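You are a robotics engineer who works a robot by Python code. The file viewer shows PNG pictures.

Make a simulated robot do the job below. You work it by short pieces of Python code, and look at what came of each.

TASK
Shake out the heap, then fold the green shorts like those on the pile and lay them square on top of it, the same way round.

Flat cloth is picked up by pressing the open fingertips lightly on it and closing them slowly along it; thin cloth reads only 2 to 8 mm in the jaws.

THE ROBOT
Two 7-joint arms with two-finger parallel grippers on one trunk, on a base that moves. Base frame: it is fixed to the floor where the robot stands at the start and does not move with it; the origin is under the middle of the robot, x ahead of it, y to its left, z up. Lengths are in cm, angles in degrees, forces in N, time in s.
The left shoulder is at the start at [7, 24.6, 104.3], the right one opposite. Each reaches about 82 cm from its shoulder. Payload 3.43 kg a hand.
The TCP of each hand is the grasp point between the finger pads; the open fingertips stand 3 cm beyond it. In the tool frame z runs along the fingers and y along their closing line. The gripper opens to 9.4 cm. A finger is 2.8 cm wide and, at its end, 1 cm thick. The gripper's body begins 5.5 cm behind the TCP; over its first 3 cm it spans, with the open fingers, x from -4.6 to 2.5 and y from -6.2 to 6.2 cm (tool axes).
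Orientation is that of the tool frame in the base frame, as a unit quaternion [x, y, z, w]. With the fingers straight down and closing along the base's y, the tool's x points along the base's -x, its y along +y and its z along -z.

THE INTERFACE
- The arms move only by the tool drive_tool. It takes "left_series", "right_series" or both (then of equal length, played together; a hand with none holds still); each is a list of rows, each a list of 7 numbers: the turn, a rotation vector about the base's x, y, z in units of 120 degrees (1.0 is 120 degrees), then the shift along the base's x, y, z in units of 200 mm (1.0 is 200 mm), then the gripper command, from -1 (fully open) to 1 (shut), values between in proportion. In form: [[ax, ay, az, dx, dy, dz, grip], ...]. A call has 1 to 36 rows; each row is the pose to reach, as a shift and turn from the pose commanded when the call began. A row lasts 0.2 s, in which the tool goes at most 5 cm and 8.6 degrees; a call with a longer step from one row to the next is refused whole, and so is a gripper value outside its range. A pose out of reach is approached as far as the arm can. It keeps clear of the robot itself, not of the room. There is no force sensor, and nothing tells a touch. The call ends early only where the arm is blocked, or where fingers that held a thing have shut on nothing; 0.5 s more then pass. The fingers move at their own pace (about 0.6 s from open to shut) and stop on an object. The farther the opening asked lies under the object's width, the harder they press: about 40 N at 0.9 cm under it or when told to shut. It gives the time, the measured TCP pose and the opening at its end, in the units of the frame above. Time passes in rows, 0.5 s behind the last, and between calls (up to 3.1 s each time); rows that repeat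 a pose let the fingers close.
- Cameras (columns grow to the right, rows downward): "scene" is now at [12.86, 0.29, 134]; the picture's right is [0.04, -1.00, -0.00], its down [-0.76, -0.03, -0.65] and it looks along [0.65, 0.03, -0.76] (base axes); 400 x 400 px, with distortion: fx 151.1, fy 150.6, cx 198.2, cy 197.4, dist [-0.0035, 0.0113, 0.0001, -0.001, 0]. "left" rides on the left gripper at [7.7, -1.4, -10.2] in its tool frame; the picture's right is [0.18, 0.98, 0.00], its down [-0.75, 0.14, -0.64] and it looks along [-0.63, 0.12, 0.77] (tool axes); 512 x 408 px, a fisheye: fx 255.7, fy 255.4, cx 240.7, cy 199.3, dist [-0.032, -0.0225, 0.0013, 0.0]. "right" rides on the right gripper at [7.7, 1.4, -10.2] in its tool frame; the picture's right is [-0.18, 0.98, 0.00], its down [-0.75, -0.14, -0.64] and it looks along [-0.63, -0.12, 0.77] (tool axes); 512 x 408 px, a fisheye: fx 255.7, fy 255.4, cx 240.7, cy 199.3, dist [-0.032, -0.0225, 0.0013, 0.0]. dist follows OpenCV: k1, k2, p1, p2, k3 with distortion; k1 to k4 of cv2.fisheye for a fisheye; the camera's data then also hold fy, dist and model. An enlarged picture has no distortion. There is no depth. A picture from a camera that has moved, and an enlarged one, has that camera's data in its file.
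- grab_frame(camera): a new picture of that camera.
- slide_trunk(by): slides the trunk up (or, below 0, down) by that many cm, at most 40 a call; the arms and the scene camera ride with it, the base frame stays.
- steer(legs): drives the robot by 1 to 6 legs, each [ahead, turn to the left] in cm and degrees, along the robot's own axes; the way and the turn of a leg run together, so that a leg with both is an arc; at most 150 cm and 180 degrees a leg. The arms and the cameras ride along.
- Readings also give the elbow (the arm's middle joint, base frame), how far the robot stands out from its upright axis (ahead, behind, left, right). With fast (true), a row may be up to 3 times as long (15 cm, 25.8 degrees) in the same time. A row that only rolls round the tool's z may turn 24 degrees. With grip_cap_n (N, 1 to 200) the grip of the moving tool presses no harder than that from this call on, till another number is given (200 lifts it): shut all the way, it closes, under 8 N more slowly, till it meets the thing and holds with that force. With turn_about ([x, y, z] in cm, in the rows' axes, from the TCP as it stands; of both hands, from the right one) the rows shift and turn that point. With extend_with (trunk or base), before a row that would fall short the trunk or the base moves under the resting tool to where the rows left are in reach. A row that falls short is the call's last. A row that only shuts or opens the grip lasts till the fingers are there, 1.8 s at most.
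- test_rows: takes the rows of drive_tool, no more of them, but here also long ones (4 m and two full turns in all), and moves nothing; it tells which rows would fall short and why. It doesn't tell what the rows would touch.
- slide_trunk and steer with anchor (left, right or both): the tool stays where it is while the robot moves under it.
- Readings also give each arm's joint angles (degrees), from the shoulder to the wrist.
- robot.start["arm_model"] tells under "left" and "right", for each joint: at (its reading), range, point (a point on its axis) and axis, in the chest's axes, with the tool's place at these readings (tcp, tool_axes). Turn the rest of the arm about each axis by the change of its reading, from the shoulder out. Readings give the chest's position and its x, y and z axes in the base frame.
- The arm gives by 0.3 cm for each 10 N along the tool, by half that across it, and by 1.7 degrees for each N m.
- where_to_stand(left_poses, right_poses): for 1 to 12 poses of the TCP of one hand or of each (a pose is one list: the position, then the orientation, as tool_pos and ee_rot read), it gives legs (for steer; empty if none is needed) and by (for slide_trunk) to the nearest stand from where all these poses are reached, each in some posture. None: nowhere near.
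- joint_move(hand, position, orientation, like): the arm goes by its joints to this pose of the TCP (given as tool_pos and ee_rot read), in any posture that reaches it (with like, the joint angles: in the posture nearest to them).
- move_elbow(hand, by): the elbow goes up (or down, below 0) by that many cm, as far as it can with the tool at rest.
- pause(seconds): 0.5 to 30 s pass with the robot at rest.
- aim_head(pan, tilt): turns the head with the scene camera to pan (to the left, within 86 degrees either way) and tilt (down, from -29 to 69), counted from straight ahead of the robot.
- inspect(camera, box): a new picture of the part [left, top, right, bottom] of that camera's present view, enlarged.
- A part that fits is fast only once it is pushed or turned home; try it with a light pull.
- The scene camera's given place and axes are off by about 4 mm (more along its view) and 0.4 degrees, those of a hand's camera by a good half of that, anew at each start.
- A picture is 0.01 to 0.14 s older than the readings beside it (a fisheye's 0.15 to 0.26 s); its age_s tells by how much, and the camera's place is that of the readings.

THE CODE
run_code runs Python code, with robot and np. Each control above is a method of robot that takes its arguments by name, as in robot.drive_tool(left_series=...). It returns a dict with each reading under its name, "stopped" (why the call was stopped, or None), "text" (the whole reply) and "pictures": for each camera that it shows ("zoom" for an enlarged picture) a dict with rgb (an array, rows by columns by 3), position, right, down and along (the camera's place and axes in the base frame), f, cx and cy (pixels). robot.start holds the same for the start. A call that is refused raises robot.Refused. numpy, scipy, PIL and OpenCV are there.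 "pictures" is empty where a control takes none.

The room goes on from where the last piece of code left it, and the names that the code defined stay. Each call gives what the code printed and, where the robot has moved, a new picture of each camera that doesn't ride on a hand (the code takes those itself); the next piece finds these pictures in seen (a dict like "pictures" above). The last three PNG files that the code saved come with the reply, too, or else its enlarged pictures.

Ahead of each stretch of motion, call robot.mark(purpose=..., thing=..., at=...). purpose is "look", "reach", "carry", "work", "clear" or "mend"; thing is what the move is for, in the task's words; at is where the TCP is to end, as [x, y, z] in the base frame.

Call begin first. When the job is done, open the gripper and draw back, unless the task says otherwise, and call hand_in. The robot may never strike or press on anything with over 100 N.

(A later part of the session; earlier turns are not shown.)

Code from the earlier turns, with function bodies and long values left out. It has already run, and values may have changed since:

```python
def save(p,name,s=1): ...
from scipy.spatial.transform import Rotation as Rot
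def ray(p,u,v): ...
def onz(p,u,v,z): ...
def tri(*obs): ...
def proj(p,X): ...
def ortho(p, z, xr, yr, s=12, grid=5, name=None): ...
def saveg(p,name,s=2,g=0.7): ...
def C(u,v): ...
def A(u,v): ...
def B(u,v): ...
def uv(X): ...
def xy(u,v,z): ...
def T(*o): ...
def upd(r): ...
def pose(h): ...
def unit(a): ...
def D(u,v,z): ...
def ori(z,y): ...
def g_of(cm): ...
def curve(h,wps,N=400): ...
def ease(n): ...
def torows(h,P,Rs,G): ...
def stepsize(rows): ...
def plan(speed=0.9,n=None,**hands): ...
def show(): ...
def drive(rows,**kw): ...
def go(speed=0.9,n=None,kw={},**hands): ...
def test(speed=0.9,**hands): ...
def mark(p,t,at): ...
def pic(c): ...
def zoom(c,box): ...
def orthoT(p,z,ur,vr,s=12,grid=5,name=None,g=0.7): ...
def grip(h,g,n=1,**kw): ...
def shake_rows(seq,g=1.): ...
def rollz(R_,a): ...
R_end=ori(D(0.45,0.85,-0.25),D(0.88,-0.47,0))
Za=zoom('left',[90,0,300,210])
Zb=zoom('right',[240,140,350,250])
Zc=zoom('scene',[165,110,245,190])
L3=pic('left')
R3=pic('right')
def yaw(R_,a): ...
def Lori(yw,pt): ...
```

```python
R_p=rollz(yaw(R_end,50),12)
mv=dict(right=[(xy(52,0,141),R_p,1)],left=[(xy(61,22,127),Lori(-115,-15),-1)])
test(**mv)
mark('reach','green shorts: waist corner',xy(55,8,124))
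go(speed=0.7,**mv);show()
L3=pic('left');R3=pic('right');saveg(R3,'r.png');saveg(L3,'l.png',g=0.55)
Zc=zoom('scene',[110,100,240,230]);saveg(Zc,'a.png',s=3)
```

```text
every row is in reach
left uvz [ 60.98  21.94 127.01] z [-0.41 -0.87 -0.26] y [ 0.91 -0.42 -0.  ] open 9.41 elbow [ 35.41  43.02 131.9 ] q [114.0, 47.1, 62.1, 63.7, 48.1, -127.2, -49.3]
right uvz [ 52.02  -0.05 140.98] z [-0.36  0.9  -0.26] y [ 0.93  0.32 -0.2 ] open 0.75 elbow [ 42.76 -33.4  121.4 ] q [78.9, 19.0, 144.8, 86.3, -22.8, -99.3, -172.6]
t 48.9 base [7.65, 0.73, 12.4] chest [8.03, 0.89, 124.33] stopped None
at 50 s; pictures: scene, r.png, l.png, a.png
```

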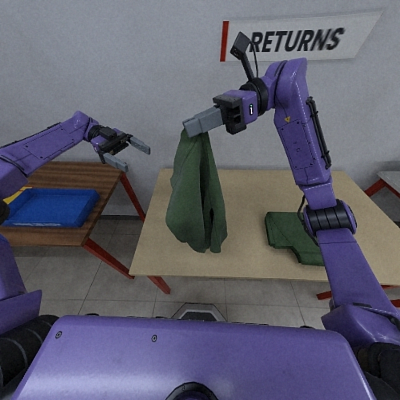

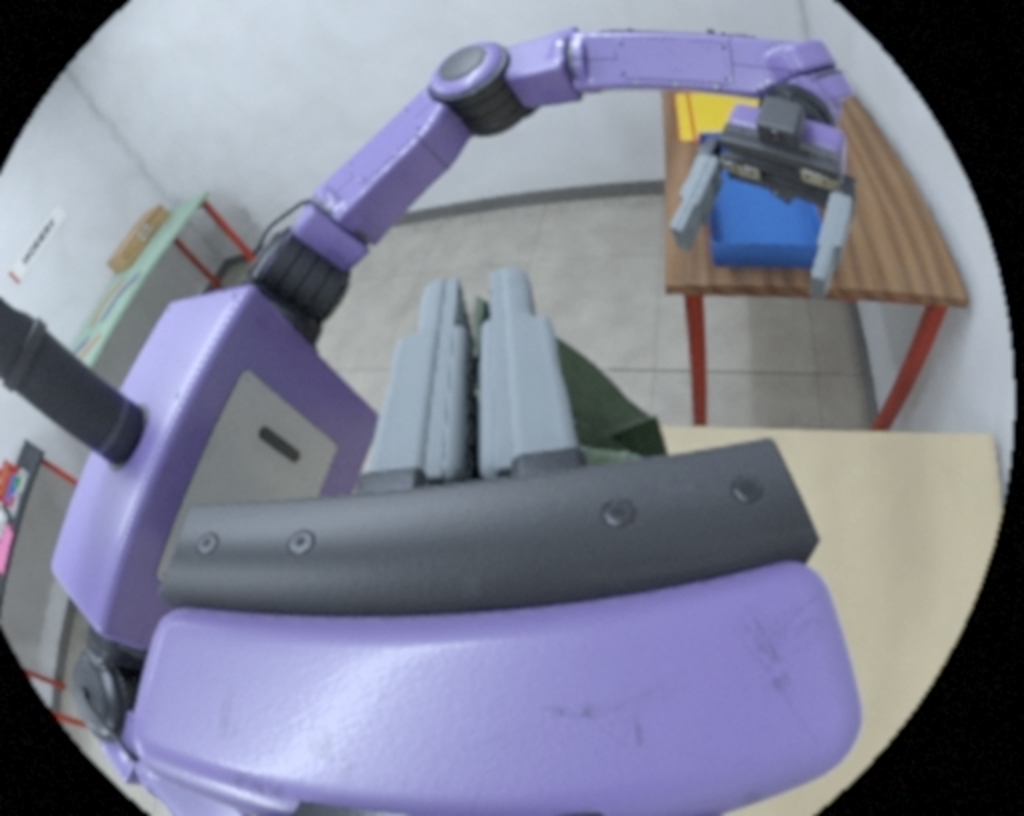

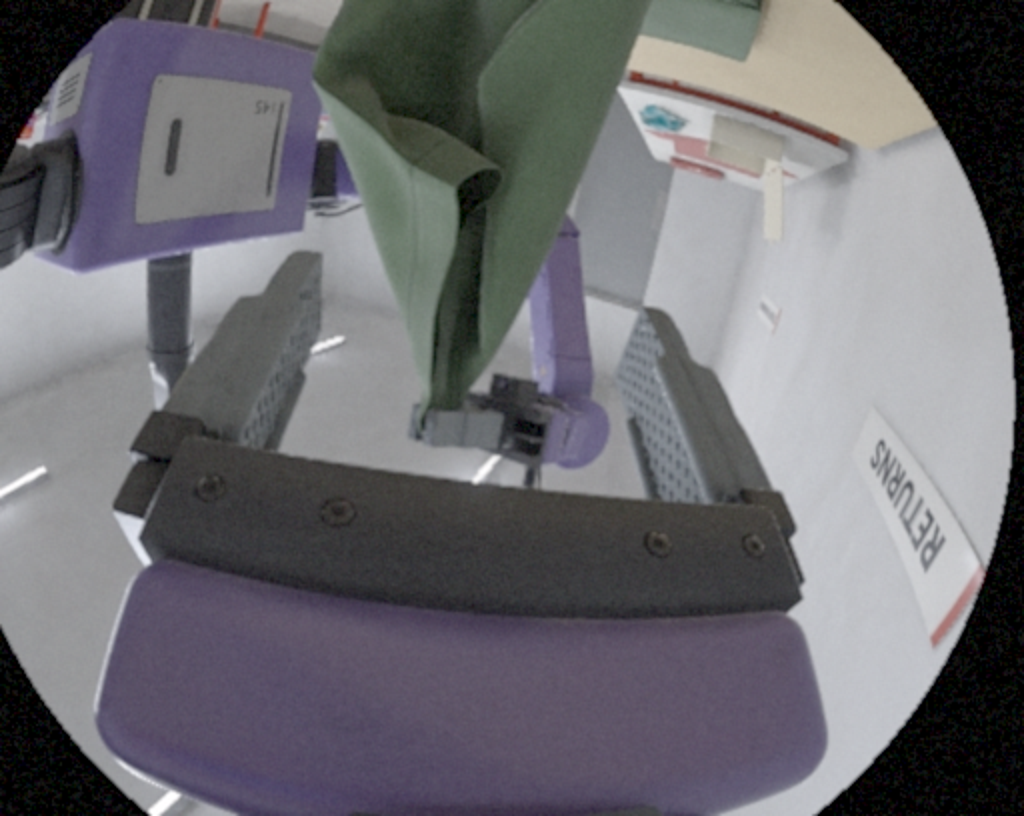

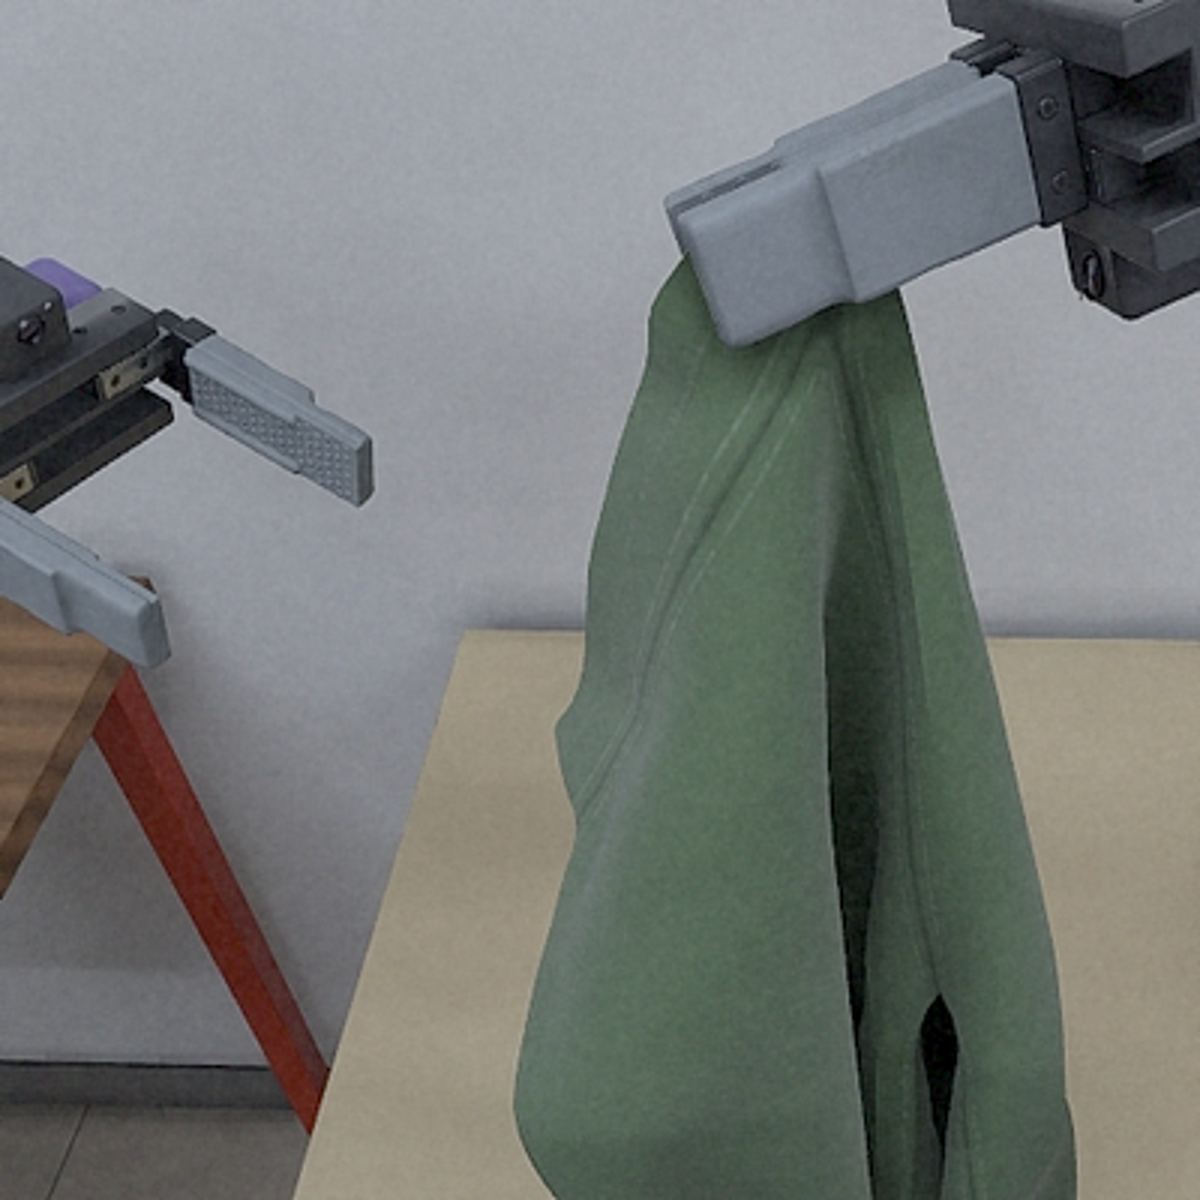

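```python
Za=zoom('left',[140,10,330,200]);saveg(Za,'a.png',g=0.55)
Zb=zoom('right',[265,155,350,240]);saveg(Zb,'b.png')
Zd=zoom('scene',[150,150,240,260]);saveg(Zd,'c.png',s=3,g=0.55)
print(T((L3,460/2,182/2),(R3,655/2,417/2),(Zc,556/3,728/3)))
```

```text
(array([ 50.59,  20.72, 122.9 ]), array([ 53.92,   9.  , 122.9 ]), [0.47, 0.13, 0.53])
at 54 s; pictures: a.png, b.png, c.png
```

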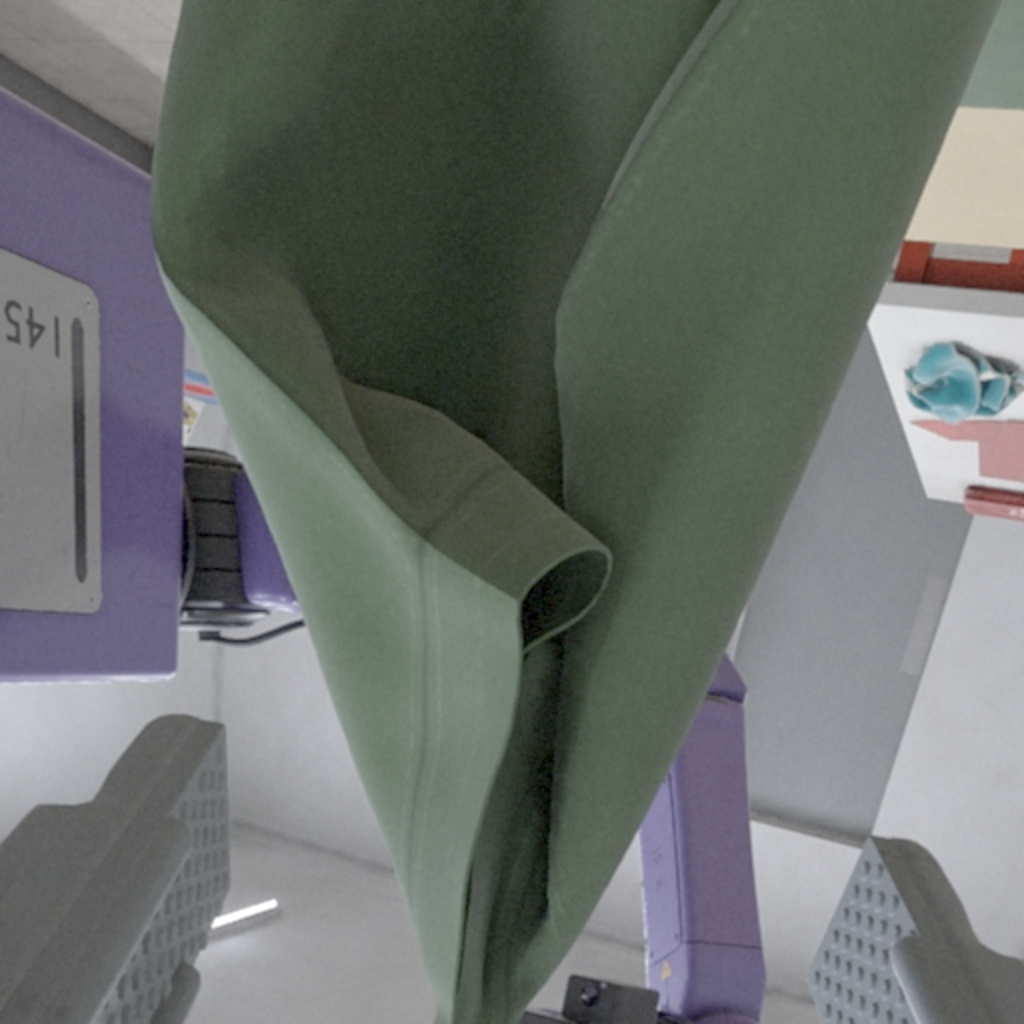

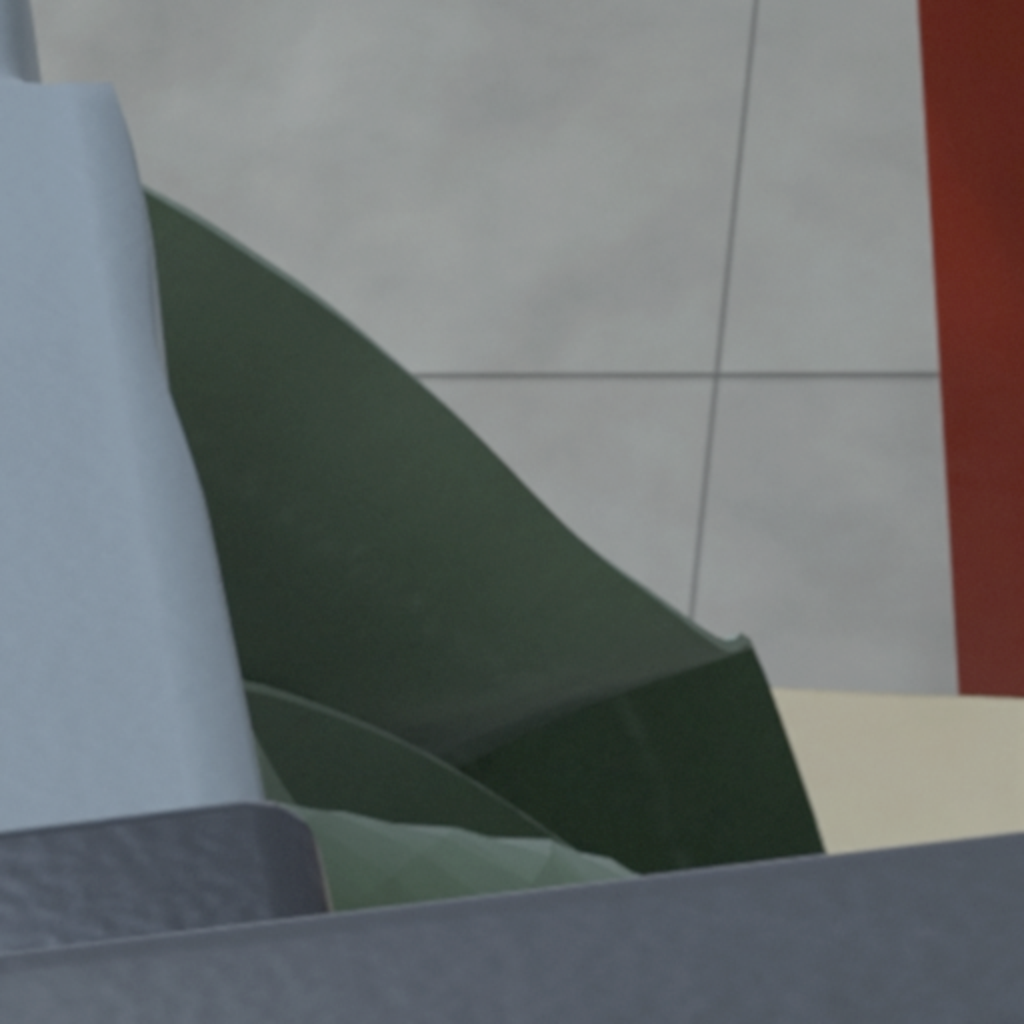

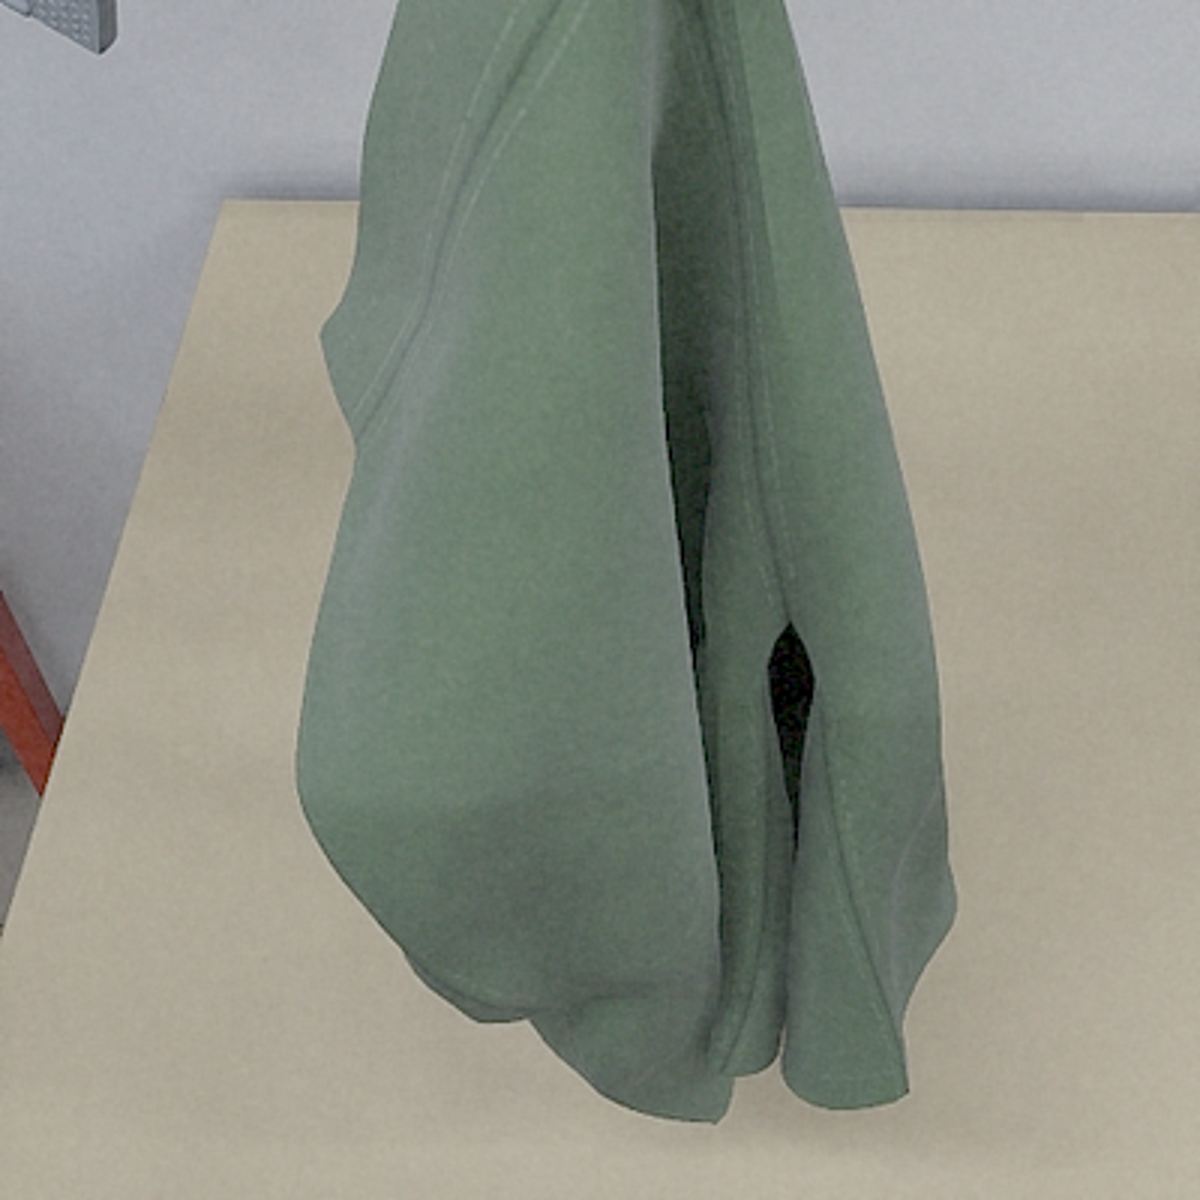

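```python
c0=T((Za,520/2,600/2),(Zb,748/2,640/2),(Zd,322/3,335/3));print(c0)
c1=T((Za,425/2,540/2),(Zd,357/3,440/3));print(c1)
# waist edge points: intersect rays of left picture with rays of scene silhouette
for (u_,v_) in ((520,680),(490,790),(465,900)):
    best=min(((tri((Za,u_/2,v_/2),(Zc,a_/3,b_/3))[1][0],a_,b_) for a_,b_ in zip(np.interp(np.arange(300,730,5),[300,370,480,600,680,728],[655,645,608,585,580,556]),np.arange(300,730,5))))
    print(best,T((Za,u_/2,v_/2),(Zc,best[1]/3,best[2]/3))[1])
R_L=Lori(-115,-20);zL=R_L.as_matrix()[:,2];yL=R_L.as_matrix()[:,1];xL=R_L.as_matrix()[:,0]
pre=c0[0]-xL*1.8+yL*0.8-zL*6
print(uv(pre))
go(speed=0.6,left=[(pre,R_L,g_of(6.5))]);show()
L4=pic('left');saveg(L4,'l.png',g=0.55)
Ze=zoom('left',[120,20,340,240]);saveg(Ze,'a.png',g=0.55)
Zc2=zoom('scene',[120,120,220,220]);saveg(Zc2,'b.png',s=3)
```

```text
(array([ 50.76,  20.87, 122.8 ]), array([ 54.13,   9.11, 122.8 ]), [0.14, 0.06, 0.14])
(array([ 47.75,  18.91, 121.98]), array([ 50.76,   7.86, 121.98]), [0.04, 0.04])
(0.02, np.float64(572.5), np.int64(695)) [ 54.16   8.12 124.83]
(0.04, np.float64(583.125), np.int64(630)) [ 53.42   7.27 128.04]
(0.03, np.float64(597.4583333333334), np.int64(535)) [ 52.75   6.32 131.82]
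[ 56.98  13.32 126.55]
left uvz [ 56.95  13.38 126.54] z [-0.4  -0.85 -0.34] y [ 0.9  -0.43  0.01] open 6.5 elbow [ 34.02  43.65 133.9 ] q [121.0, 48.5, 60.1, 83.8, 32.3, -102.1, -60.2]
right uvz [ 52.03   0.   141.  ] z [-0.36  0.9  -0.26] y [ 0.93  0.32 -0.2 ] open 0.75 elbow [ 42.76 -33.4  121.4 ] q [79.0, 18.9, 144.8, 86.3, -22.9, -99.2, -172.6]
t 55.1 base [7.65, 0.73, 12.4] chest [8.04, 0.9, 124.33] stopped None
at 56 s; pictures: scene, l.png, a.png, b.png
```

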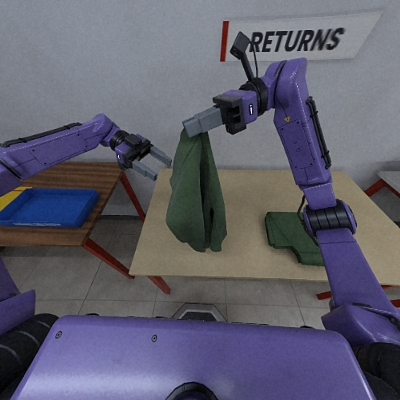

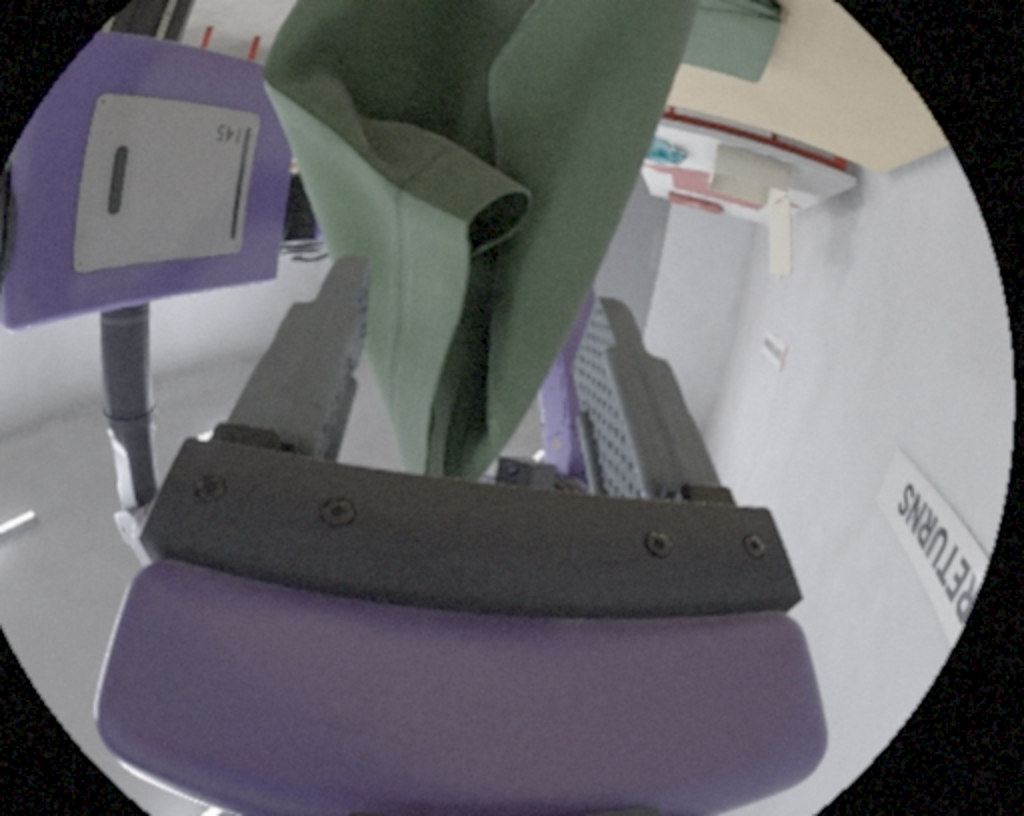

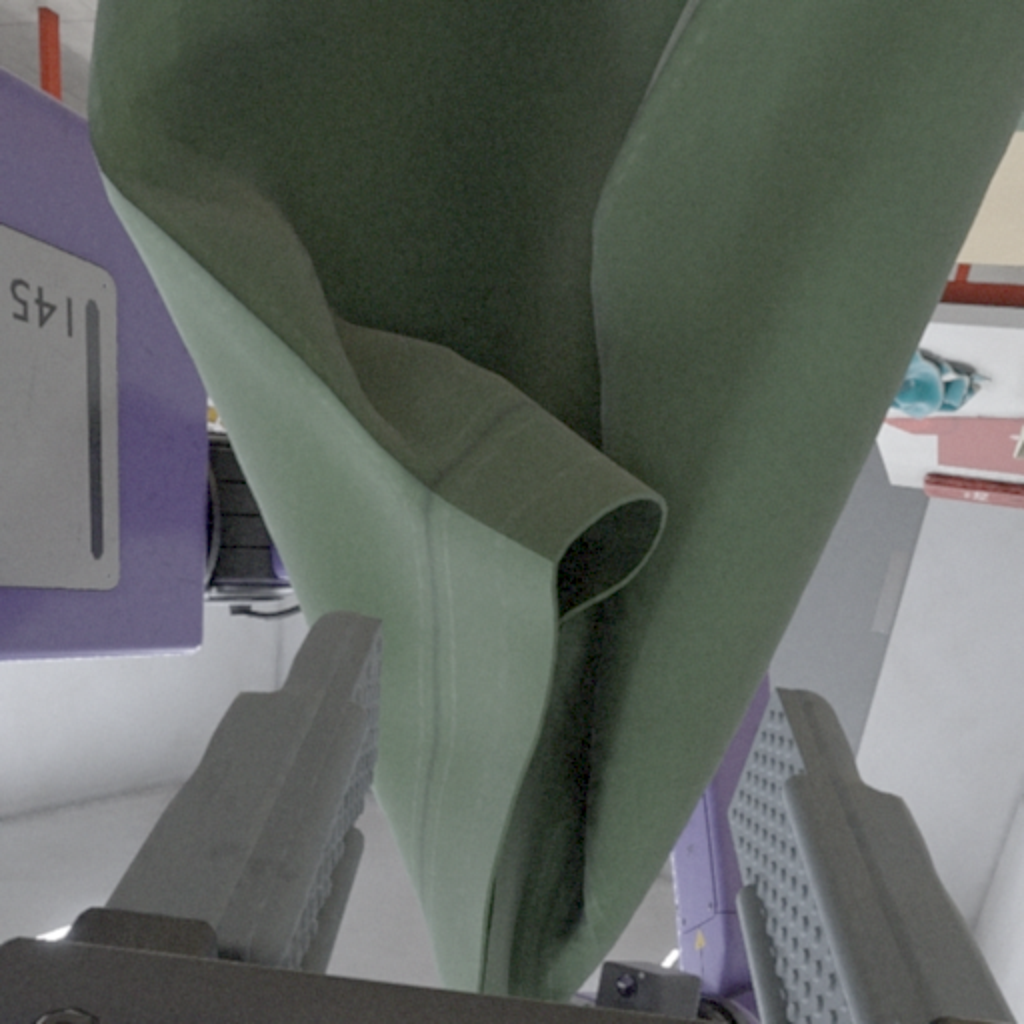

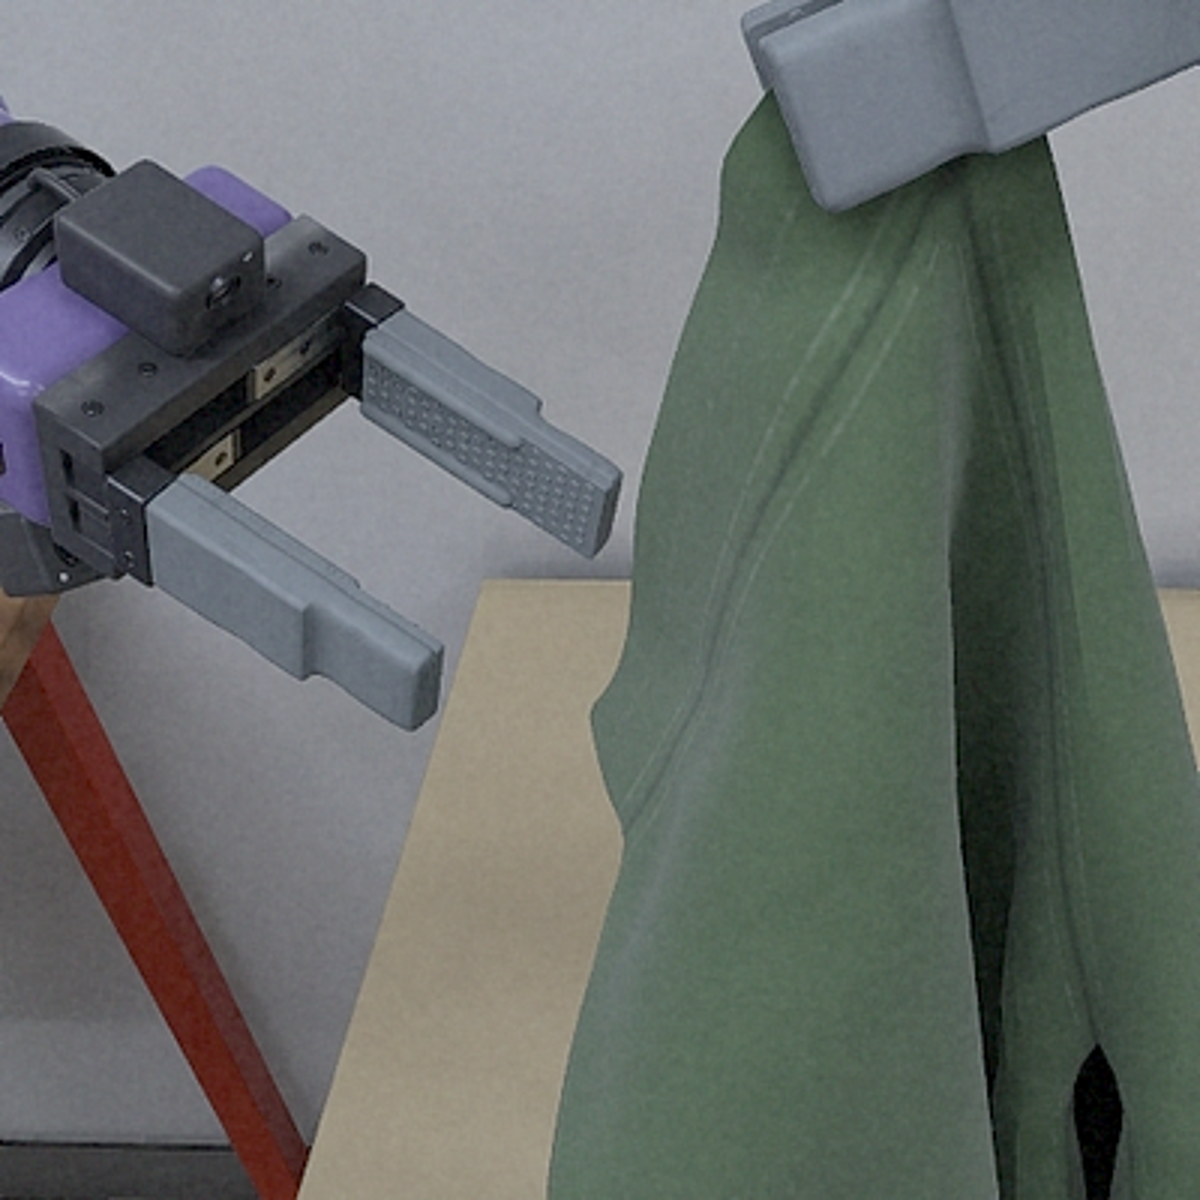

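```python
print('corner',T((Za,520/2,600/2),(Ze,557/2,563/2)))
print('loop',T((Za,610/2,562/2),(Ze,665/2,508/2)))
print('loop seam',T((Za,500/2,466/2),(Ze,525/2,400/2)))
print('back edge',T((Za,527/2,652/2),(Ze,562/2,620/2)))
print('other half',T((Za,557/2,325/2),(Ze,594/2,225/2)))
print('other half top',T((Za,550/2,905/2),(Ze,583/2,912/2)))
print('hip',T((Za,158/2,258/2),(Ze,100/2,170/2)))
R_L=Lori(-140,-18);zL=R_L.as_matrix()[:,2];yL=R_L.as_matrix()[:,1];xL=R_L.as_matrix()[:,0]
gp=xy(54.15,8.4,124.3)+yL*0.7+zL*0.6
print(uv(gp),uv(gp+3*zL+3*yL),uv(gp+3*zL-3*yL))
test(left=[(gp-zL*4,R_L,None),(gp,R_L,None)])
```

```text
corner (array([ 51.16,  22.21, 122.89]), array([ 54.81,  10.32, 122.89]), [0.05, 0.05])
loop (array([ 52.76,  19.68, 121.6 ]), array([ 55.81,   7.5 , 121.6 ]), [0.03, 0.03])
loop seam (array([ 49.28,  18.14, 119.86]), array([ 52.08,   6.77, 119.86]), [0.01, 0.01])
back edge (array([ 51.11,  20.06, 124.06]), array([ 54.29,   8.24, 124.06]), [0.05, 0.05])
other half (array([ 50.19,  18.06, 116.57]), array([ 52.94,   6.49, 116.57]), [0.01, 0.01])
other half top (array([ 52.34,  14.83, 132.37]), array([ 54.33,   2.86, 132.37]), [0.08, 0.08])
hip (array([ 39.25,  17.54, 116.64]), array([ 42.16,   8.41, 116.64]), [0.07, 0.07])
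[ 54.16   7.5  124.11] [ 53.91   3.36 123.19] [ 50.05   7.96 123.19]
every row is in reach
at 56 s; pictures: scene
```

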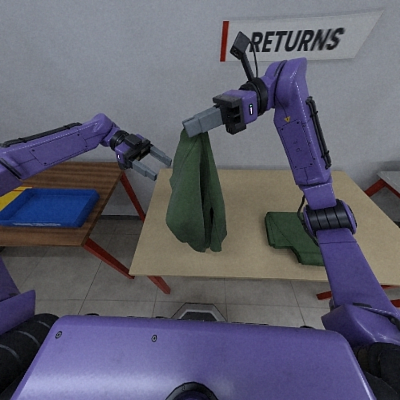

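```python
R_L=Lori(-136,-18);zL=R_L.as_matrix()[:,2];yL=R_L.as_matrix()[:,1];xL=R_L.as_matrix()[:,0]
gp=xy(54.0,8.5,124.3)+zL*0.5
go(speed=0.5,left=[(gp-zL*4,R_L,g_of(4.8)),(gp,R_L,g_of(4.8))]);show()
Ze=zoom('left',[120,20,340,240]);saveg(Ze,'a.png',g=0.55)
Zc2=zoom('scene',[130,125,210,205]);saveg(Zc2,'b.png',s=2)
saveg(zoom('right',[250,130,380,240]),'c.png')
```

```text
left uvz [ 53.72   8.15 124.13] z [-0.68 -0.67 -0.31] y [ 0.7  -0.71  0.  ] open 4.9 elbow [ 38.34  38.77 133.1 ] q [113.7, 36.6, 63.9, 79.3, 41.5, -117.8, -59.8]
right uvz [ 52.06  -0.01 140.99] z [-0.36  0.9  -0.26] y [ 0.93  0.32 -0.2 ] open 0.75 elbow [ 42.76 -33.4  121.4 ] q [79.0, 18.9, 144.8, 86.3, -22.9, -99.2, -172.6]
t 58.0 base [7.65, 0.73, 12.4] chest [8.07, 0.89, 124.33] stopped None
at 59 s; pictures: scene, a.png, b.png, c.png
```

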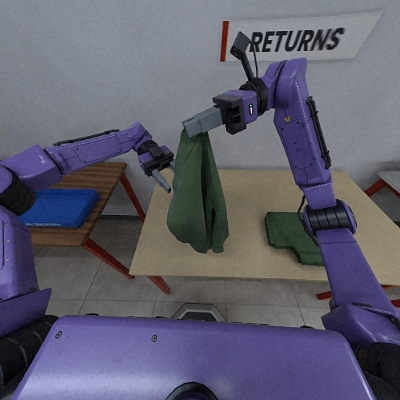

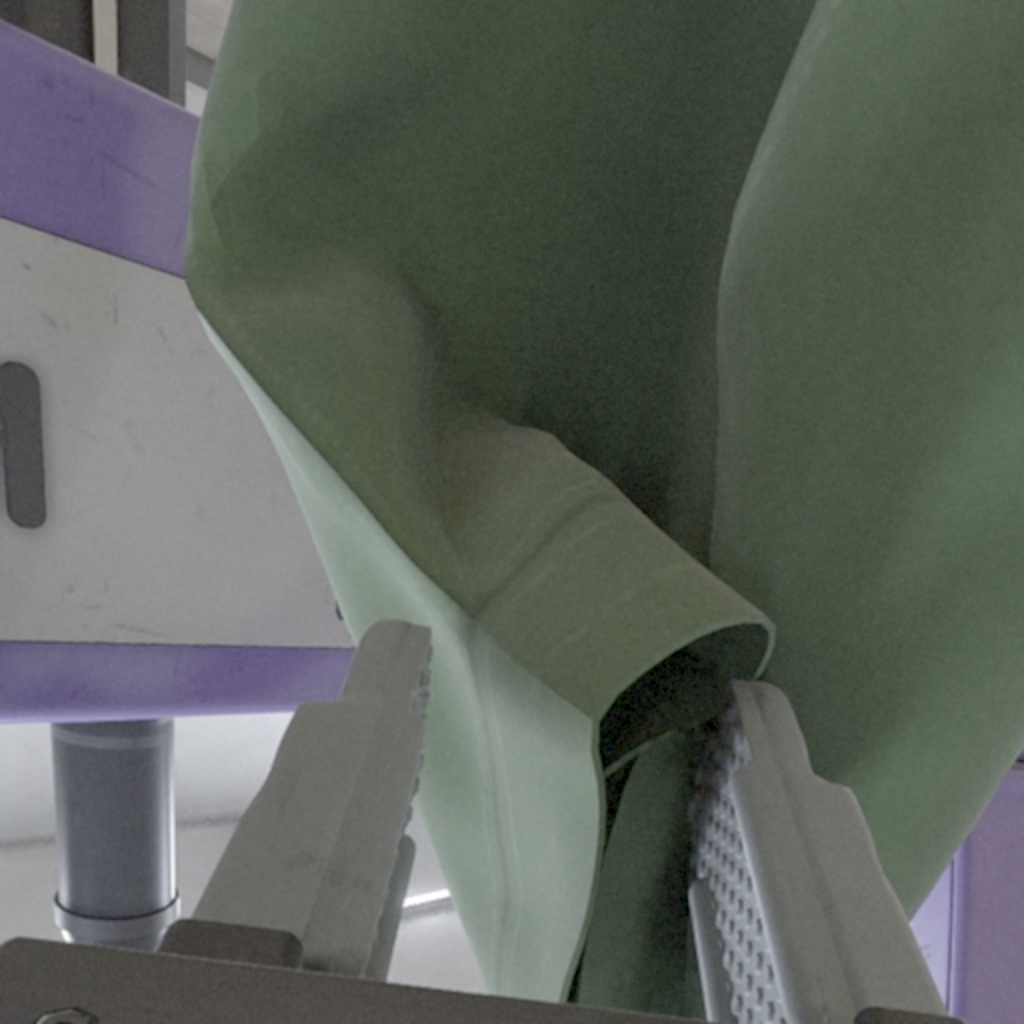

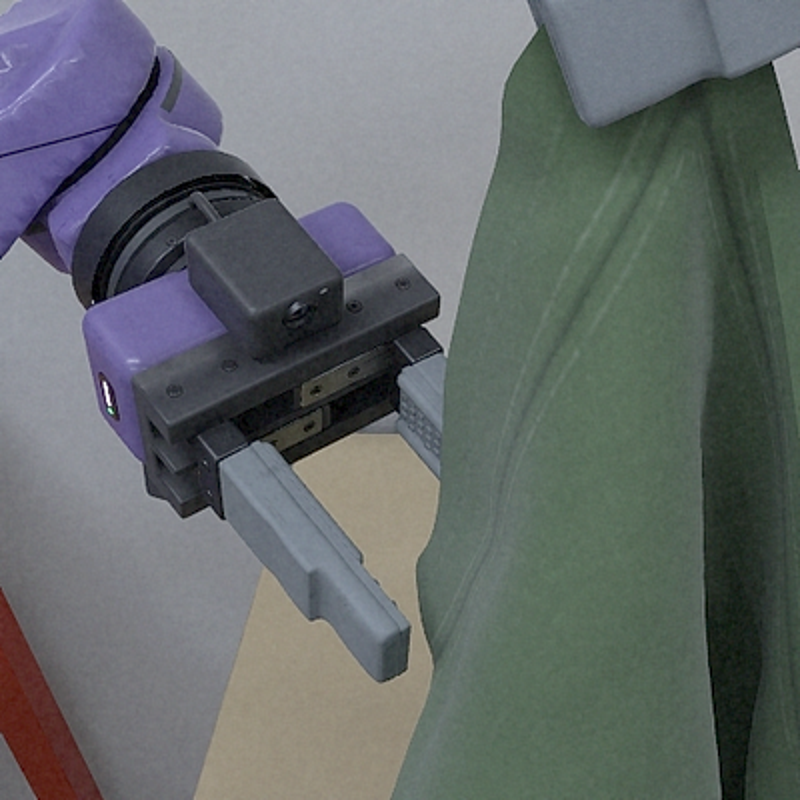

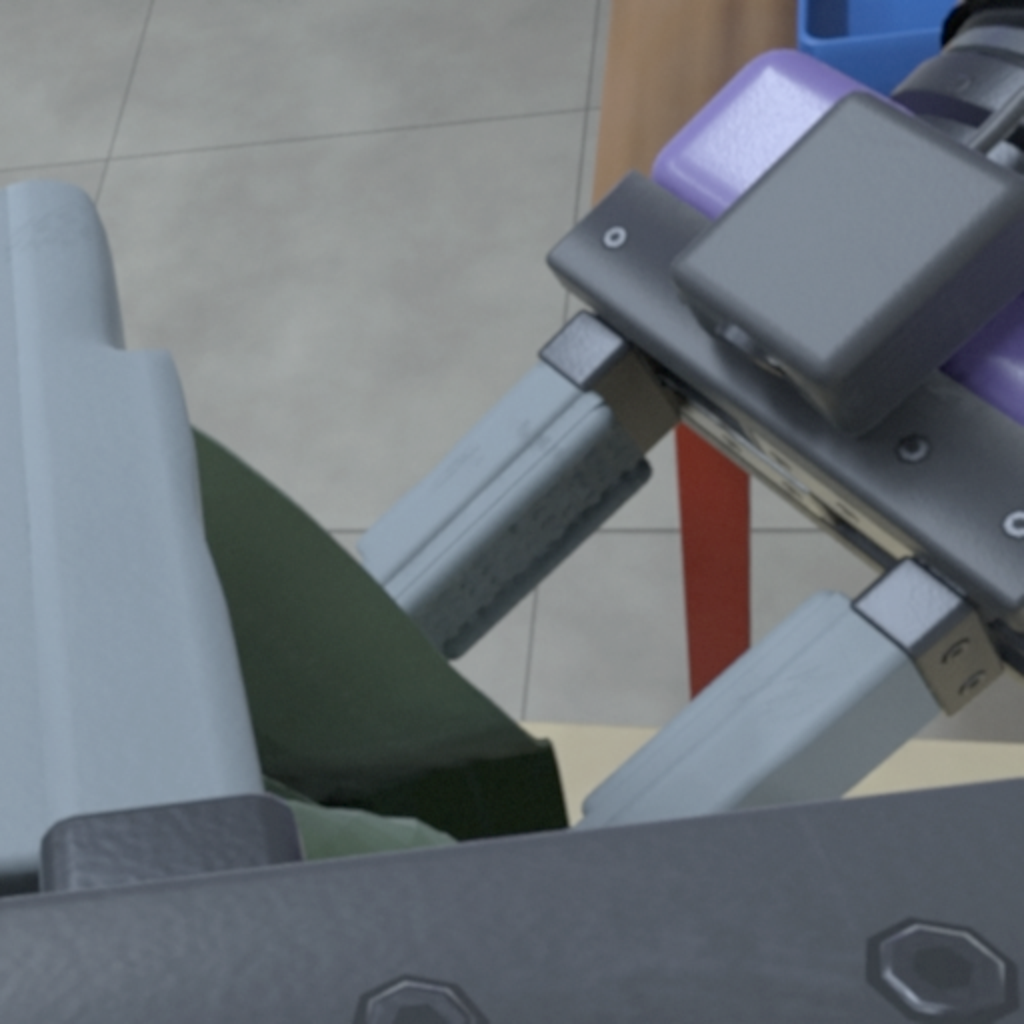

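```python
Zr=zoom('right',[250,130,380,240])
def intool(h,X): p,R_=pose(h);return R_.inv().apply(np.array(X)-p)
c0,_,e=T((Ze,597/2,718/2),(Zr,548/2,742/2),(Zc2,417/2,570/2));print(uv(c0),e,intool('left',c0))
c1,_,e=T((Ze,475/2,620/2),(Zc2,436/2,662/2));print(uv(c1),e,intool('left',c1))
p,R_=pose('left')
for zt in (1,2,3,4,5):
    for nm,(a_,b_) in dict(loop=(773,635),back=(700,722),back2=(607,775),other=(712,560)).items():
        o,d=ray(Ze,a_/2,b_/2);o=intool('left',o);d=R_.inv().apply(d);print(nm,o+d*(zt-o[2])/d[2],end=' ')
    print()
saveg(zoom('left',[220,110,310,200]),'a.png',g=0.45)
```

```text
[ 53.93   8.41 122.39] [0.07, 0.08, 0.11] [ 1.76 -0.04  0.22]
[ 50.56   7.61 121.8 ] [0.11, 0.11] [ 1.41 -1.83  3.22]
loop [3.04 2.31 1.  ] back [1.49 1.69 1.  ] back2 [0.29 0.5  1.  ] other [3.91 1.16 1.  ] 
loop [2.63 2.64 2.  ] back [0.94 1.96 2.  ] back2 [-0.36  0.67  2.  ] other [3.57 1.39 2.  ] 
loop [2.21 2.97 3.  ] back [0.39 2.24 3.  ] back2 [-1.02  0.84  3.  ] other [3.24 1.62 3.  ] 
loop [1.8 3.3 4. ] back [-0.15  2.51  4.  ] back2 [-1.68  1.01  4.  ] other [2.9  1.85 4.  ] 
loop [1.39 3.63 5.  ] back [-0.7   2.79  5.  ] back2 [-2.33  1.18  5.  ] other [2.57 2.08 5.  ]
at 60 s; pictures: a.png
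```

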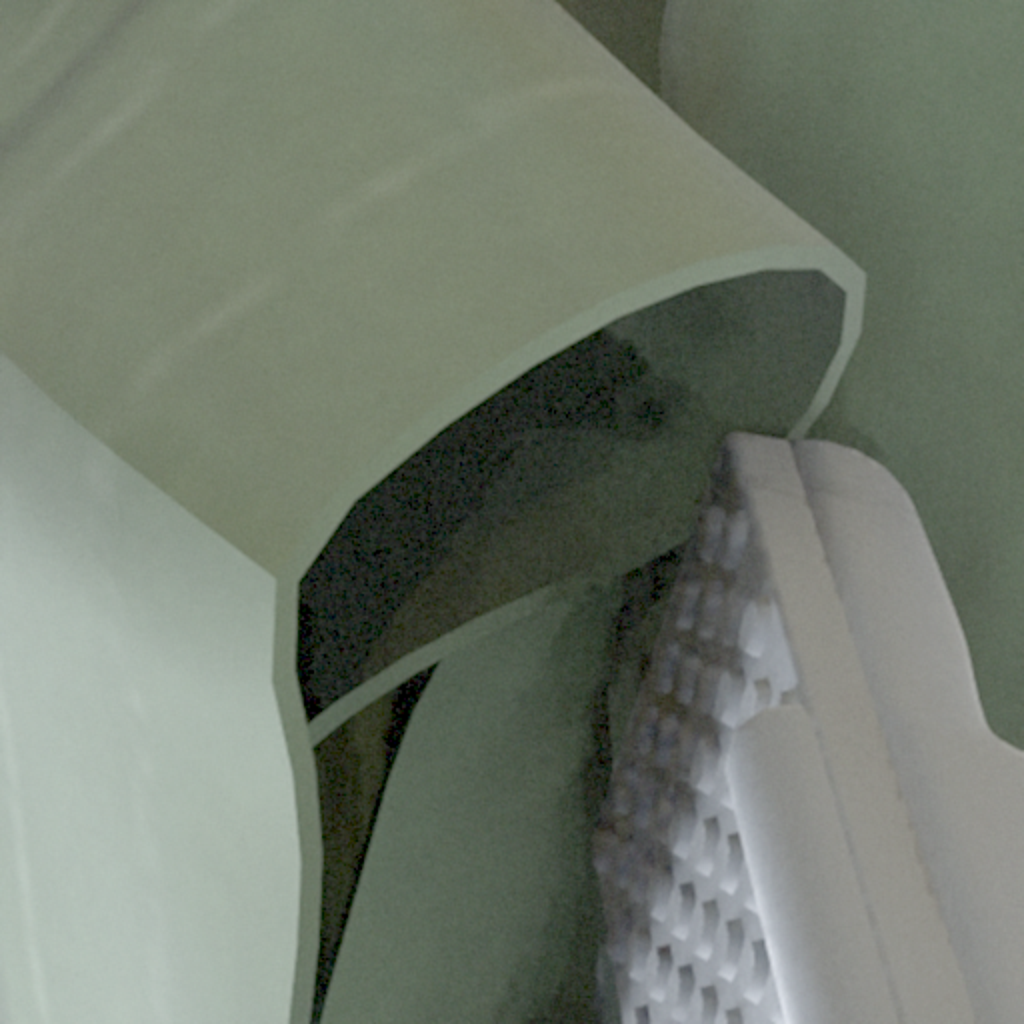

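```python
cr=unit(c1-c0);wf=unit(xy(-0.1,-0.35,0.93));wf=unit(wf-cr*(wf@cr))
wb=R_.apply([0.45,3,2.8]);wb=unit(wb-cr*(wb@cr));bis=unit(wf+wb)
print(uv(cr),uv(wf),uv(wb),uv(bis))
for yw in (-145,-152,-160):
    z_=Lori(yw,-16).as_matrix()[:,2];x_=unit(-bis+z_*(bis@z_));R_n=ori(z_,np.cross(z_,x_))
    cc=c0+xy(0.1,0.4,0.2)
    g2=cc+z_*0.6-x_*1.3
    mv=dict(left=[(g2-z_*3.6,R_n,g_of(6)),(g2,R_n,g_of(6))])
    print(yw,uv(g2),uv(x_),np.degrees((R_n*R_.inv()).magnitude()));test(**mv)
```

```text
[-0.96 -0.23 -0.17] [-0.08 -0.35  0.93] [ 0.27 -0.92 -0.28] [ 0.13 -0.88  0.45]
-145 [ 54.01   7.49 123.13] [-0.35  0.77 -0.54] 53.57983440722555
every row is in reach
-152 [ 53.88   7.48 123.08] [-0.27  0.82 -0.51] 55.628222517766126
every row is in reach
-160 [ 53.71   7.49 123.03] [-0.17  0.87 -0.47] 58.2617734345471
left hand would fall short: row 7, 8, 9, 10 (row 7: joint 6 at its end (1 is at the shoulder); short by 0.2 cm and 10.0 degrees; no clear posture reaches the last pose from here; it does with the base 10.0 cm ahead and 0.0 to the left; it does with the tool turned by [9.0, -12.0, -4.0] degrees about the base axes; with extend_with the robot looks for a place from which the rows are in reach)
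at 60 s; pictures: scene
```

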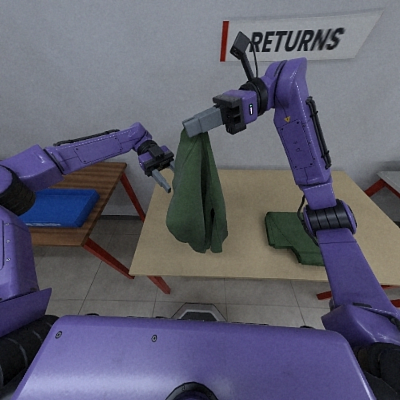

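```python
z_=Lori(-152,-16).as_matrix()[:,2];x_=unit(-bis+z_*(bis@z_));y_=np.cross(z_,x_);R_n=ori(z_,y_)
g2=cc+z_*0.6-x_*0.9+y_*0.2
p,R_=pose('left')
go(speed=0.75,left=[(p-zL*3,R_,g_of(6)),(g2-z_*4,R_n,g_of(6.6)),(g2,R_n,g_of(6.6))]);show()
Ze=zoom('left',[140,50,340,250]);saveg(Ze,'a.png',g=0.55)
Zc2=zoom('scene',[130,125,210,205]);saveg(Zc2,'b.png',s=2)
Zr=zoom('right',[250,130,380,240]);saveg(Zr,'c.png')
```

```text
left uvz [ 57.25   9.76 124.3 ] z [-0.82 -0.49 -0.3 ] y [ 0.53 -0.45 -0.72] open 6.59 elbow [ 41.89  31.81 132.3 ] q [109.5, 21.6, 60.8, 54.7, 78.8, -164.7, 16.5]
right uvz [ 52.02  -0.01 141.  ] z [-0.36  0.9  -0.26] y [ 0.93  0.32 -0.2 ] open 0.75 elbow [ 42.76 -33.4  121.4 ] q [79.0, 19.0, 144.8, 86.3, -22.9, -99.2, -172.6]
t 62.8 base [7.65, 0.73, 12.4] chest [8.03, 0.89, 124.33] stopped None
at 64 s; pictures: scene, a.png, b.png, c.png
```

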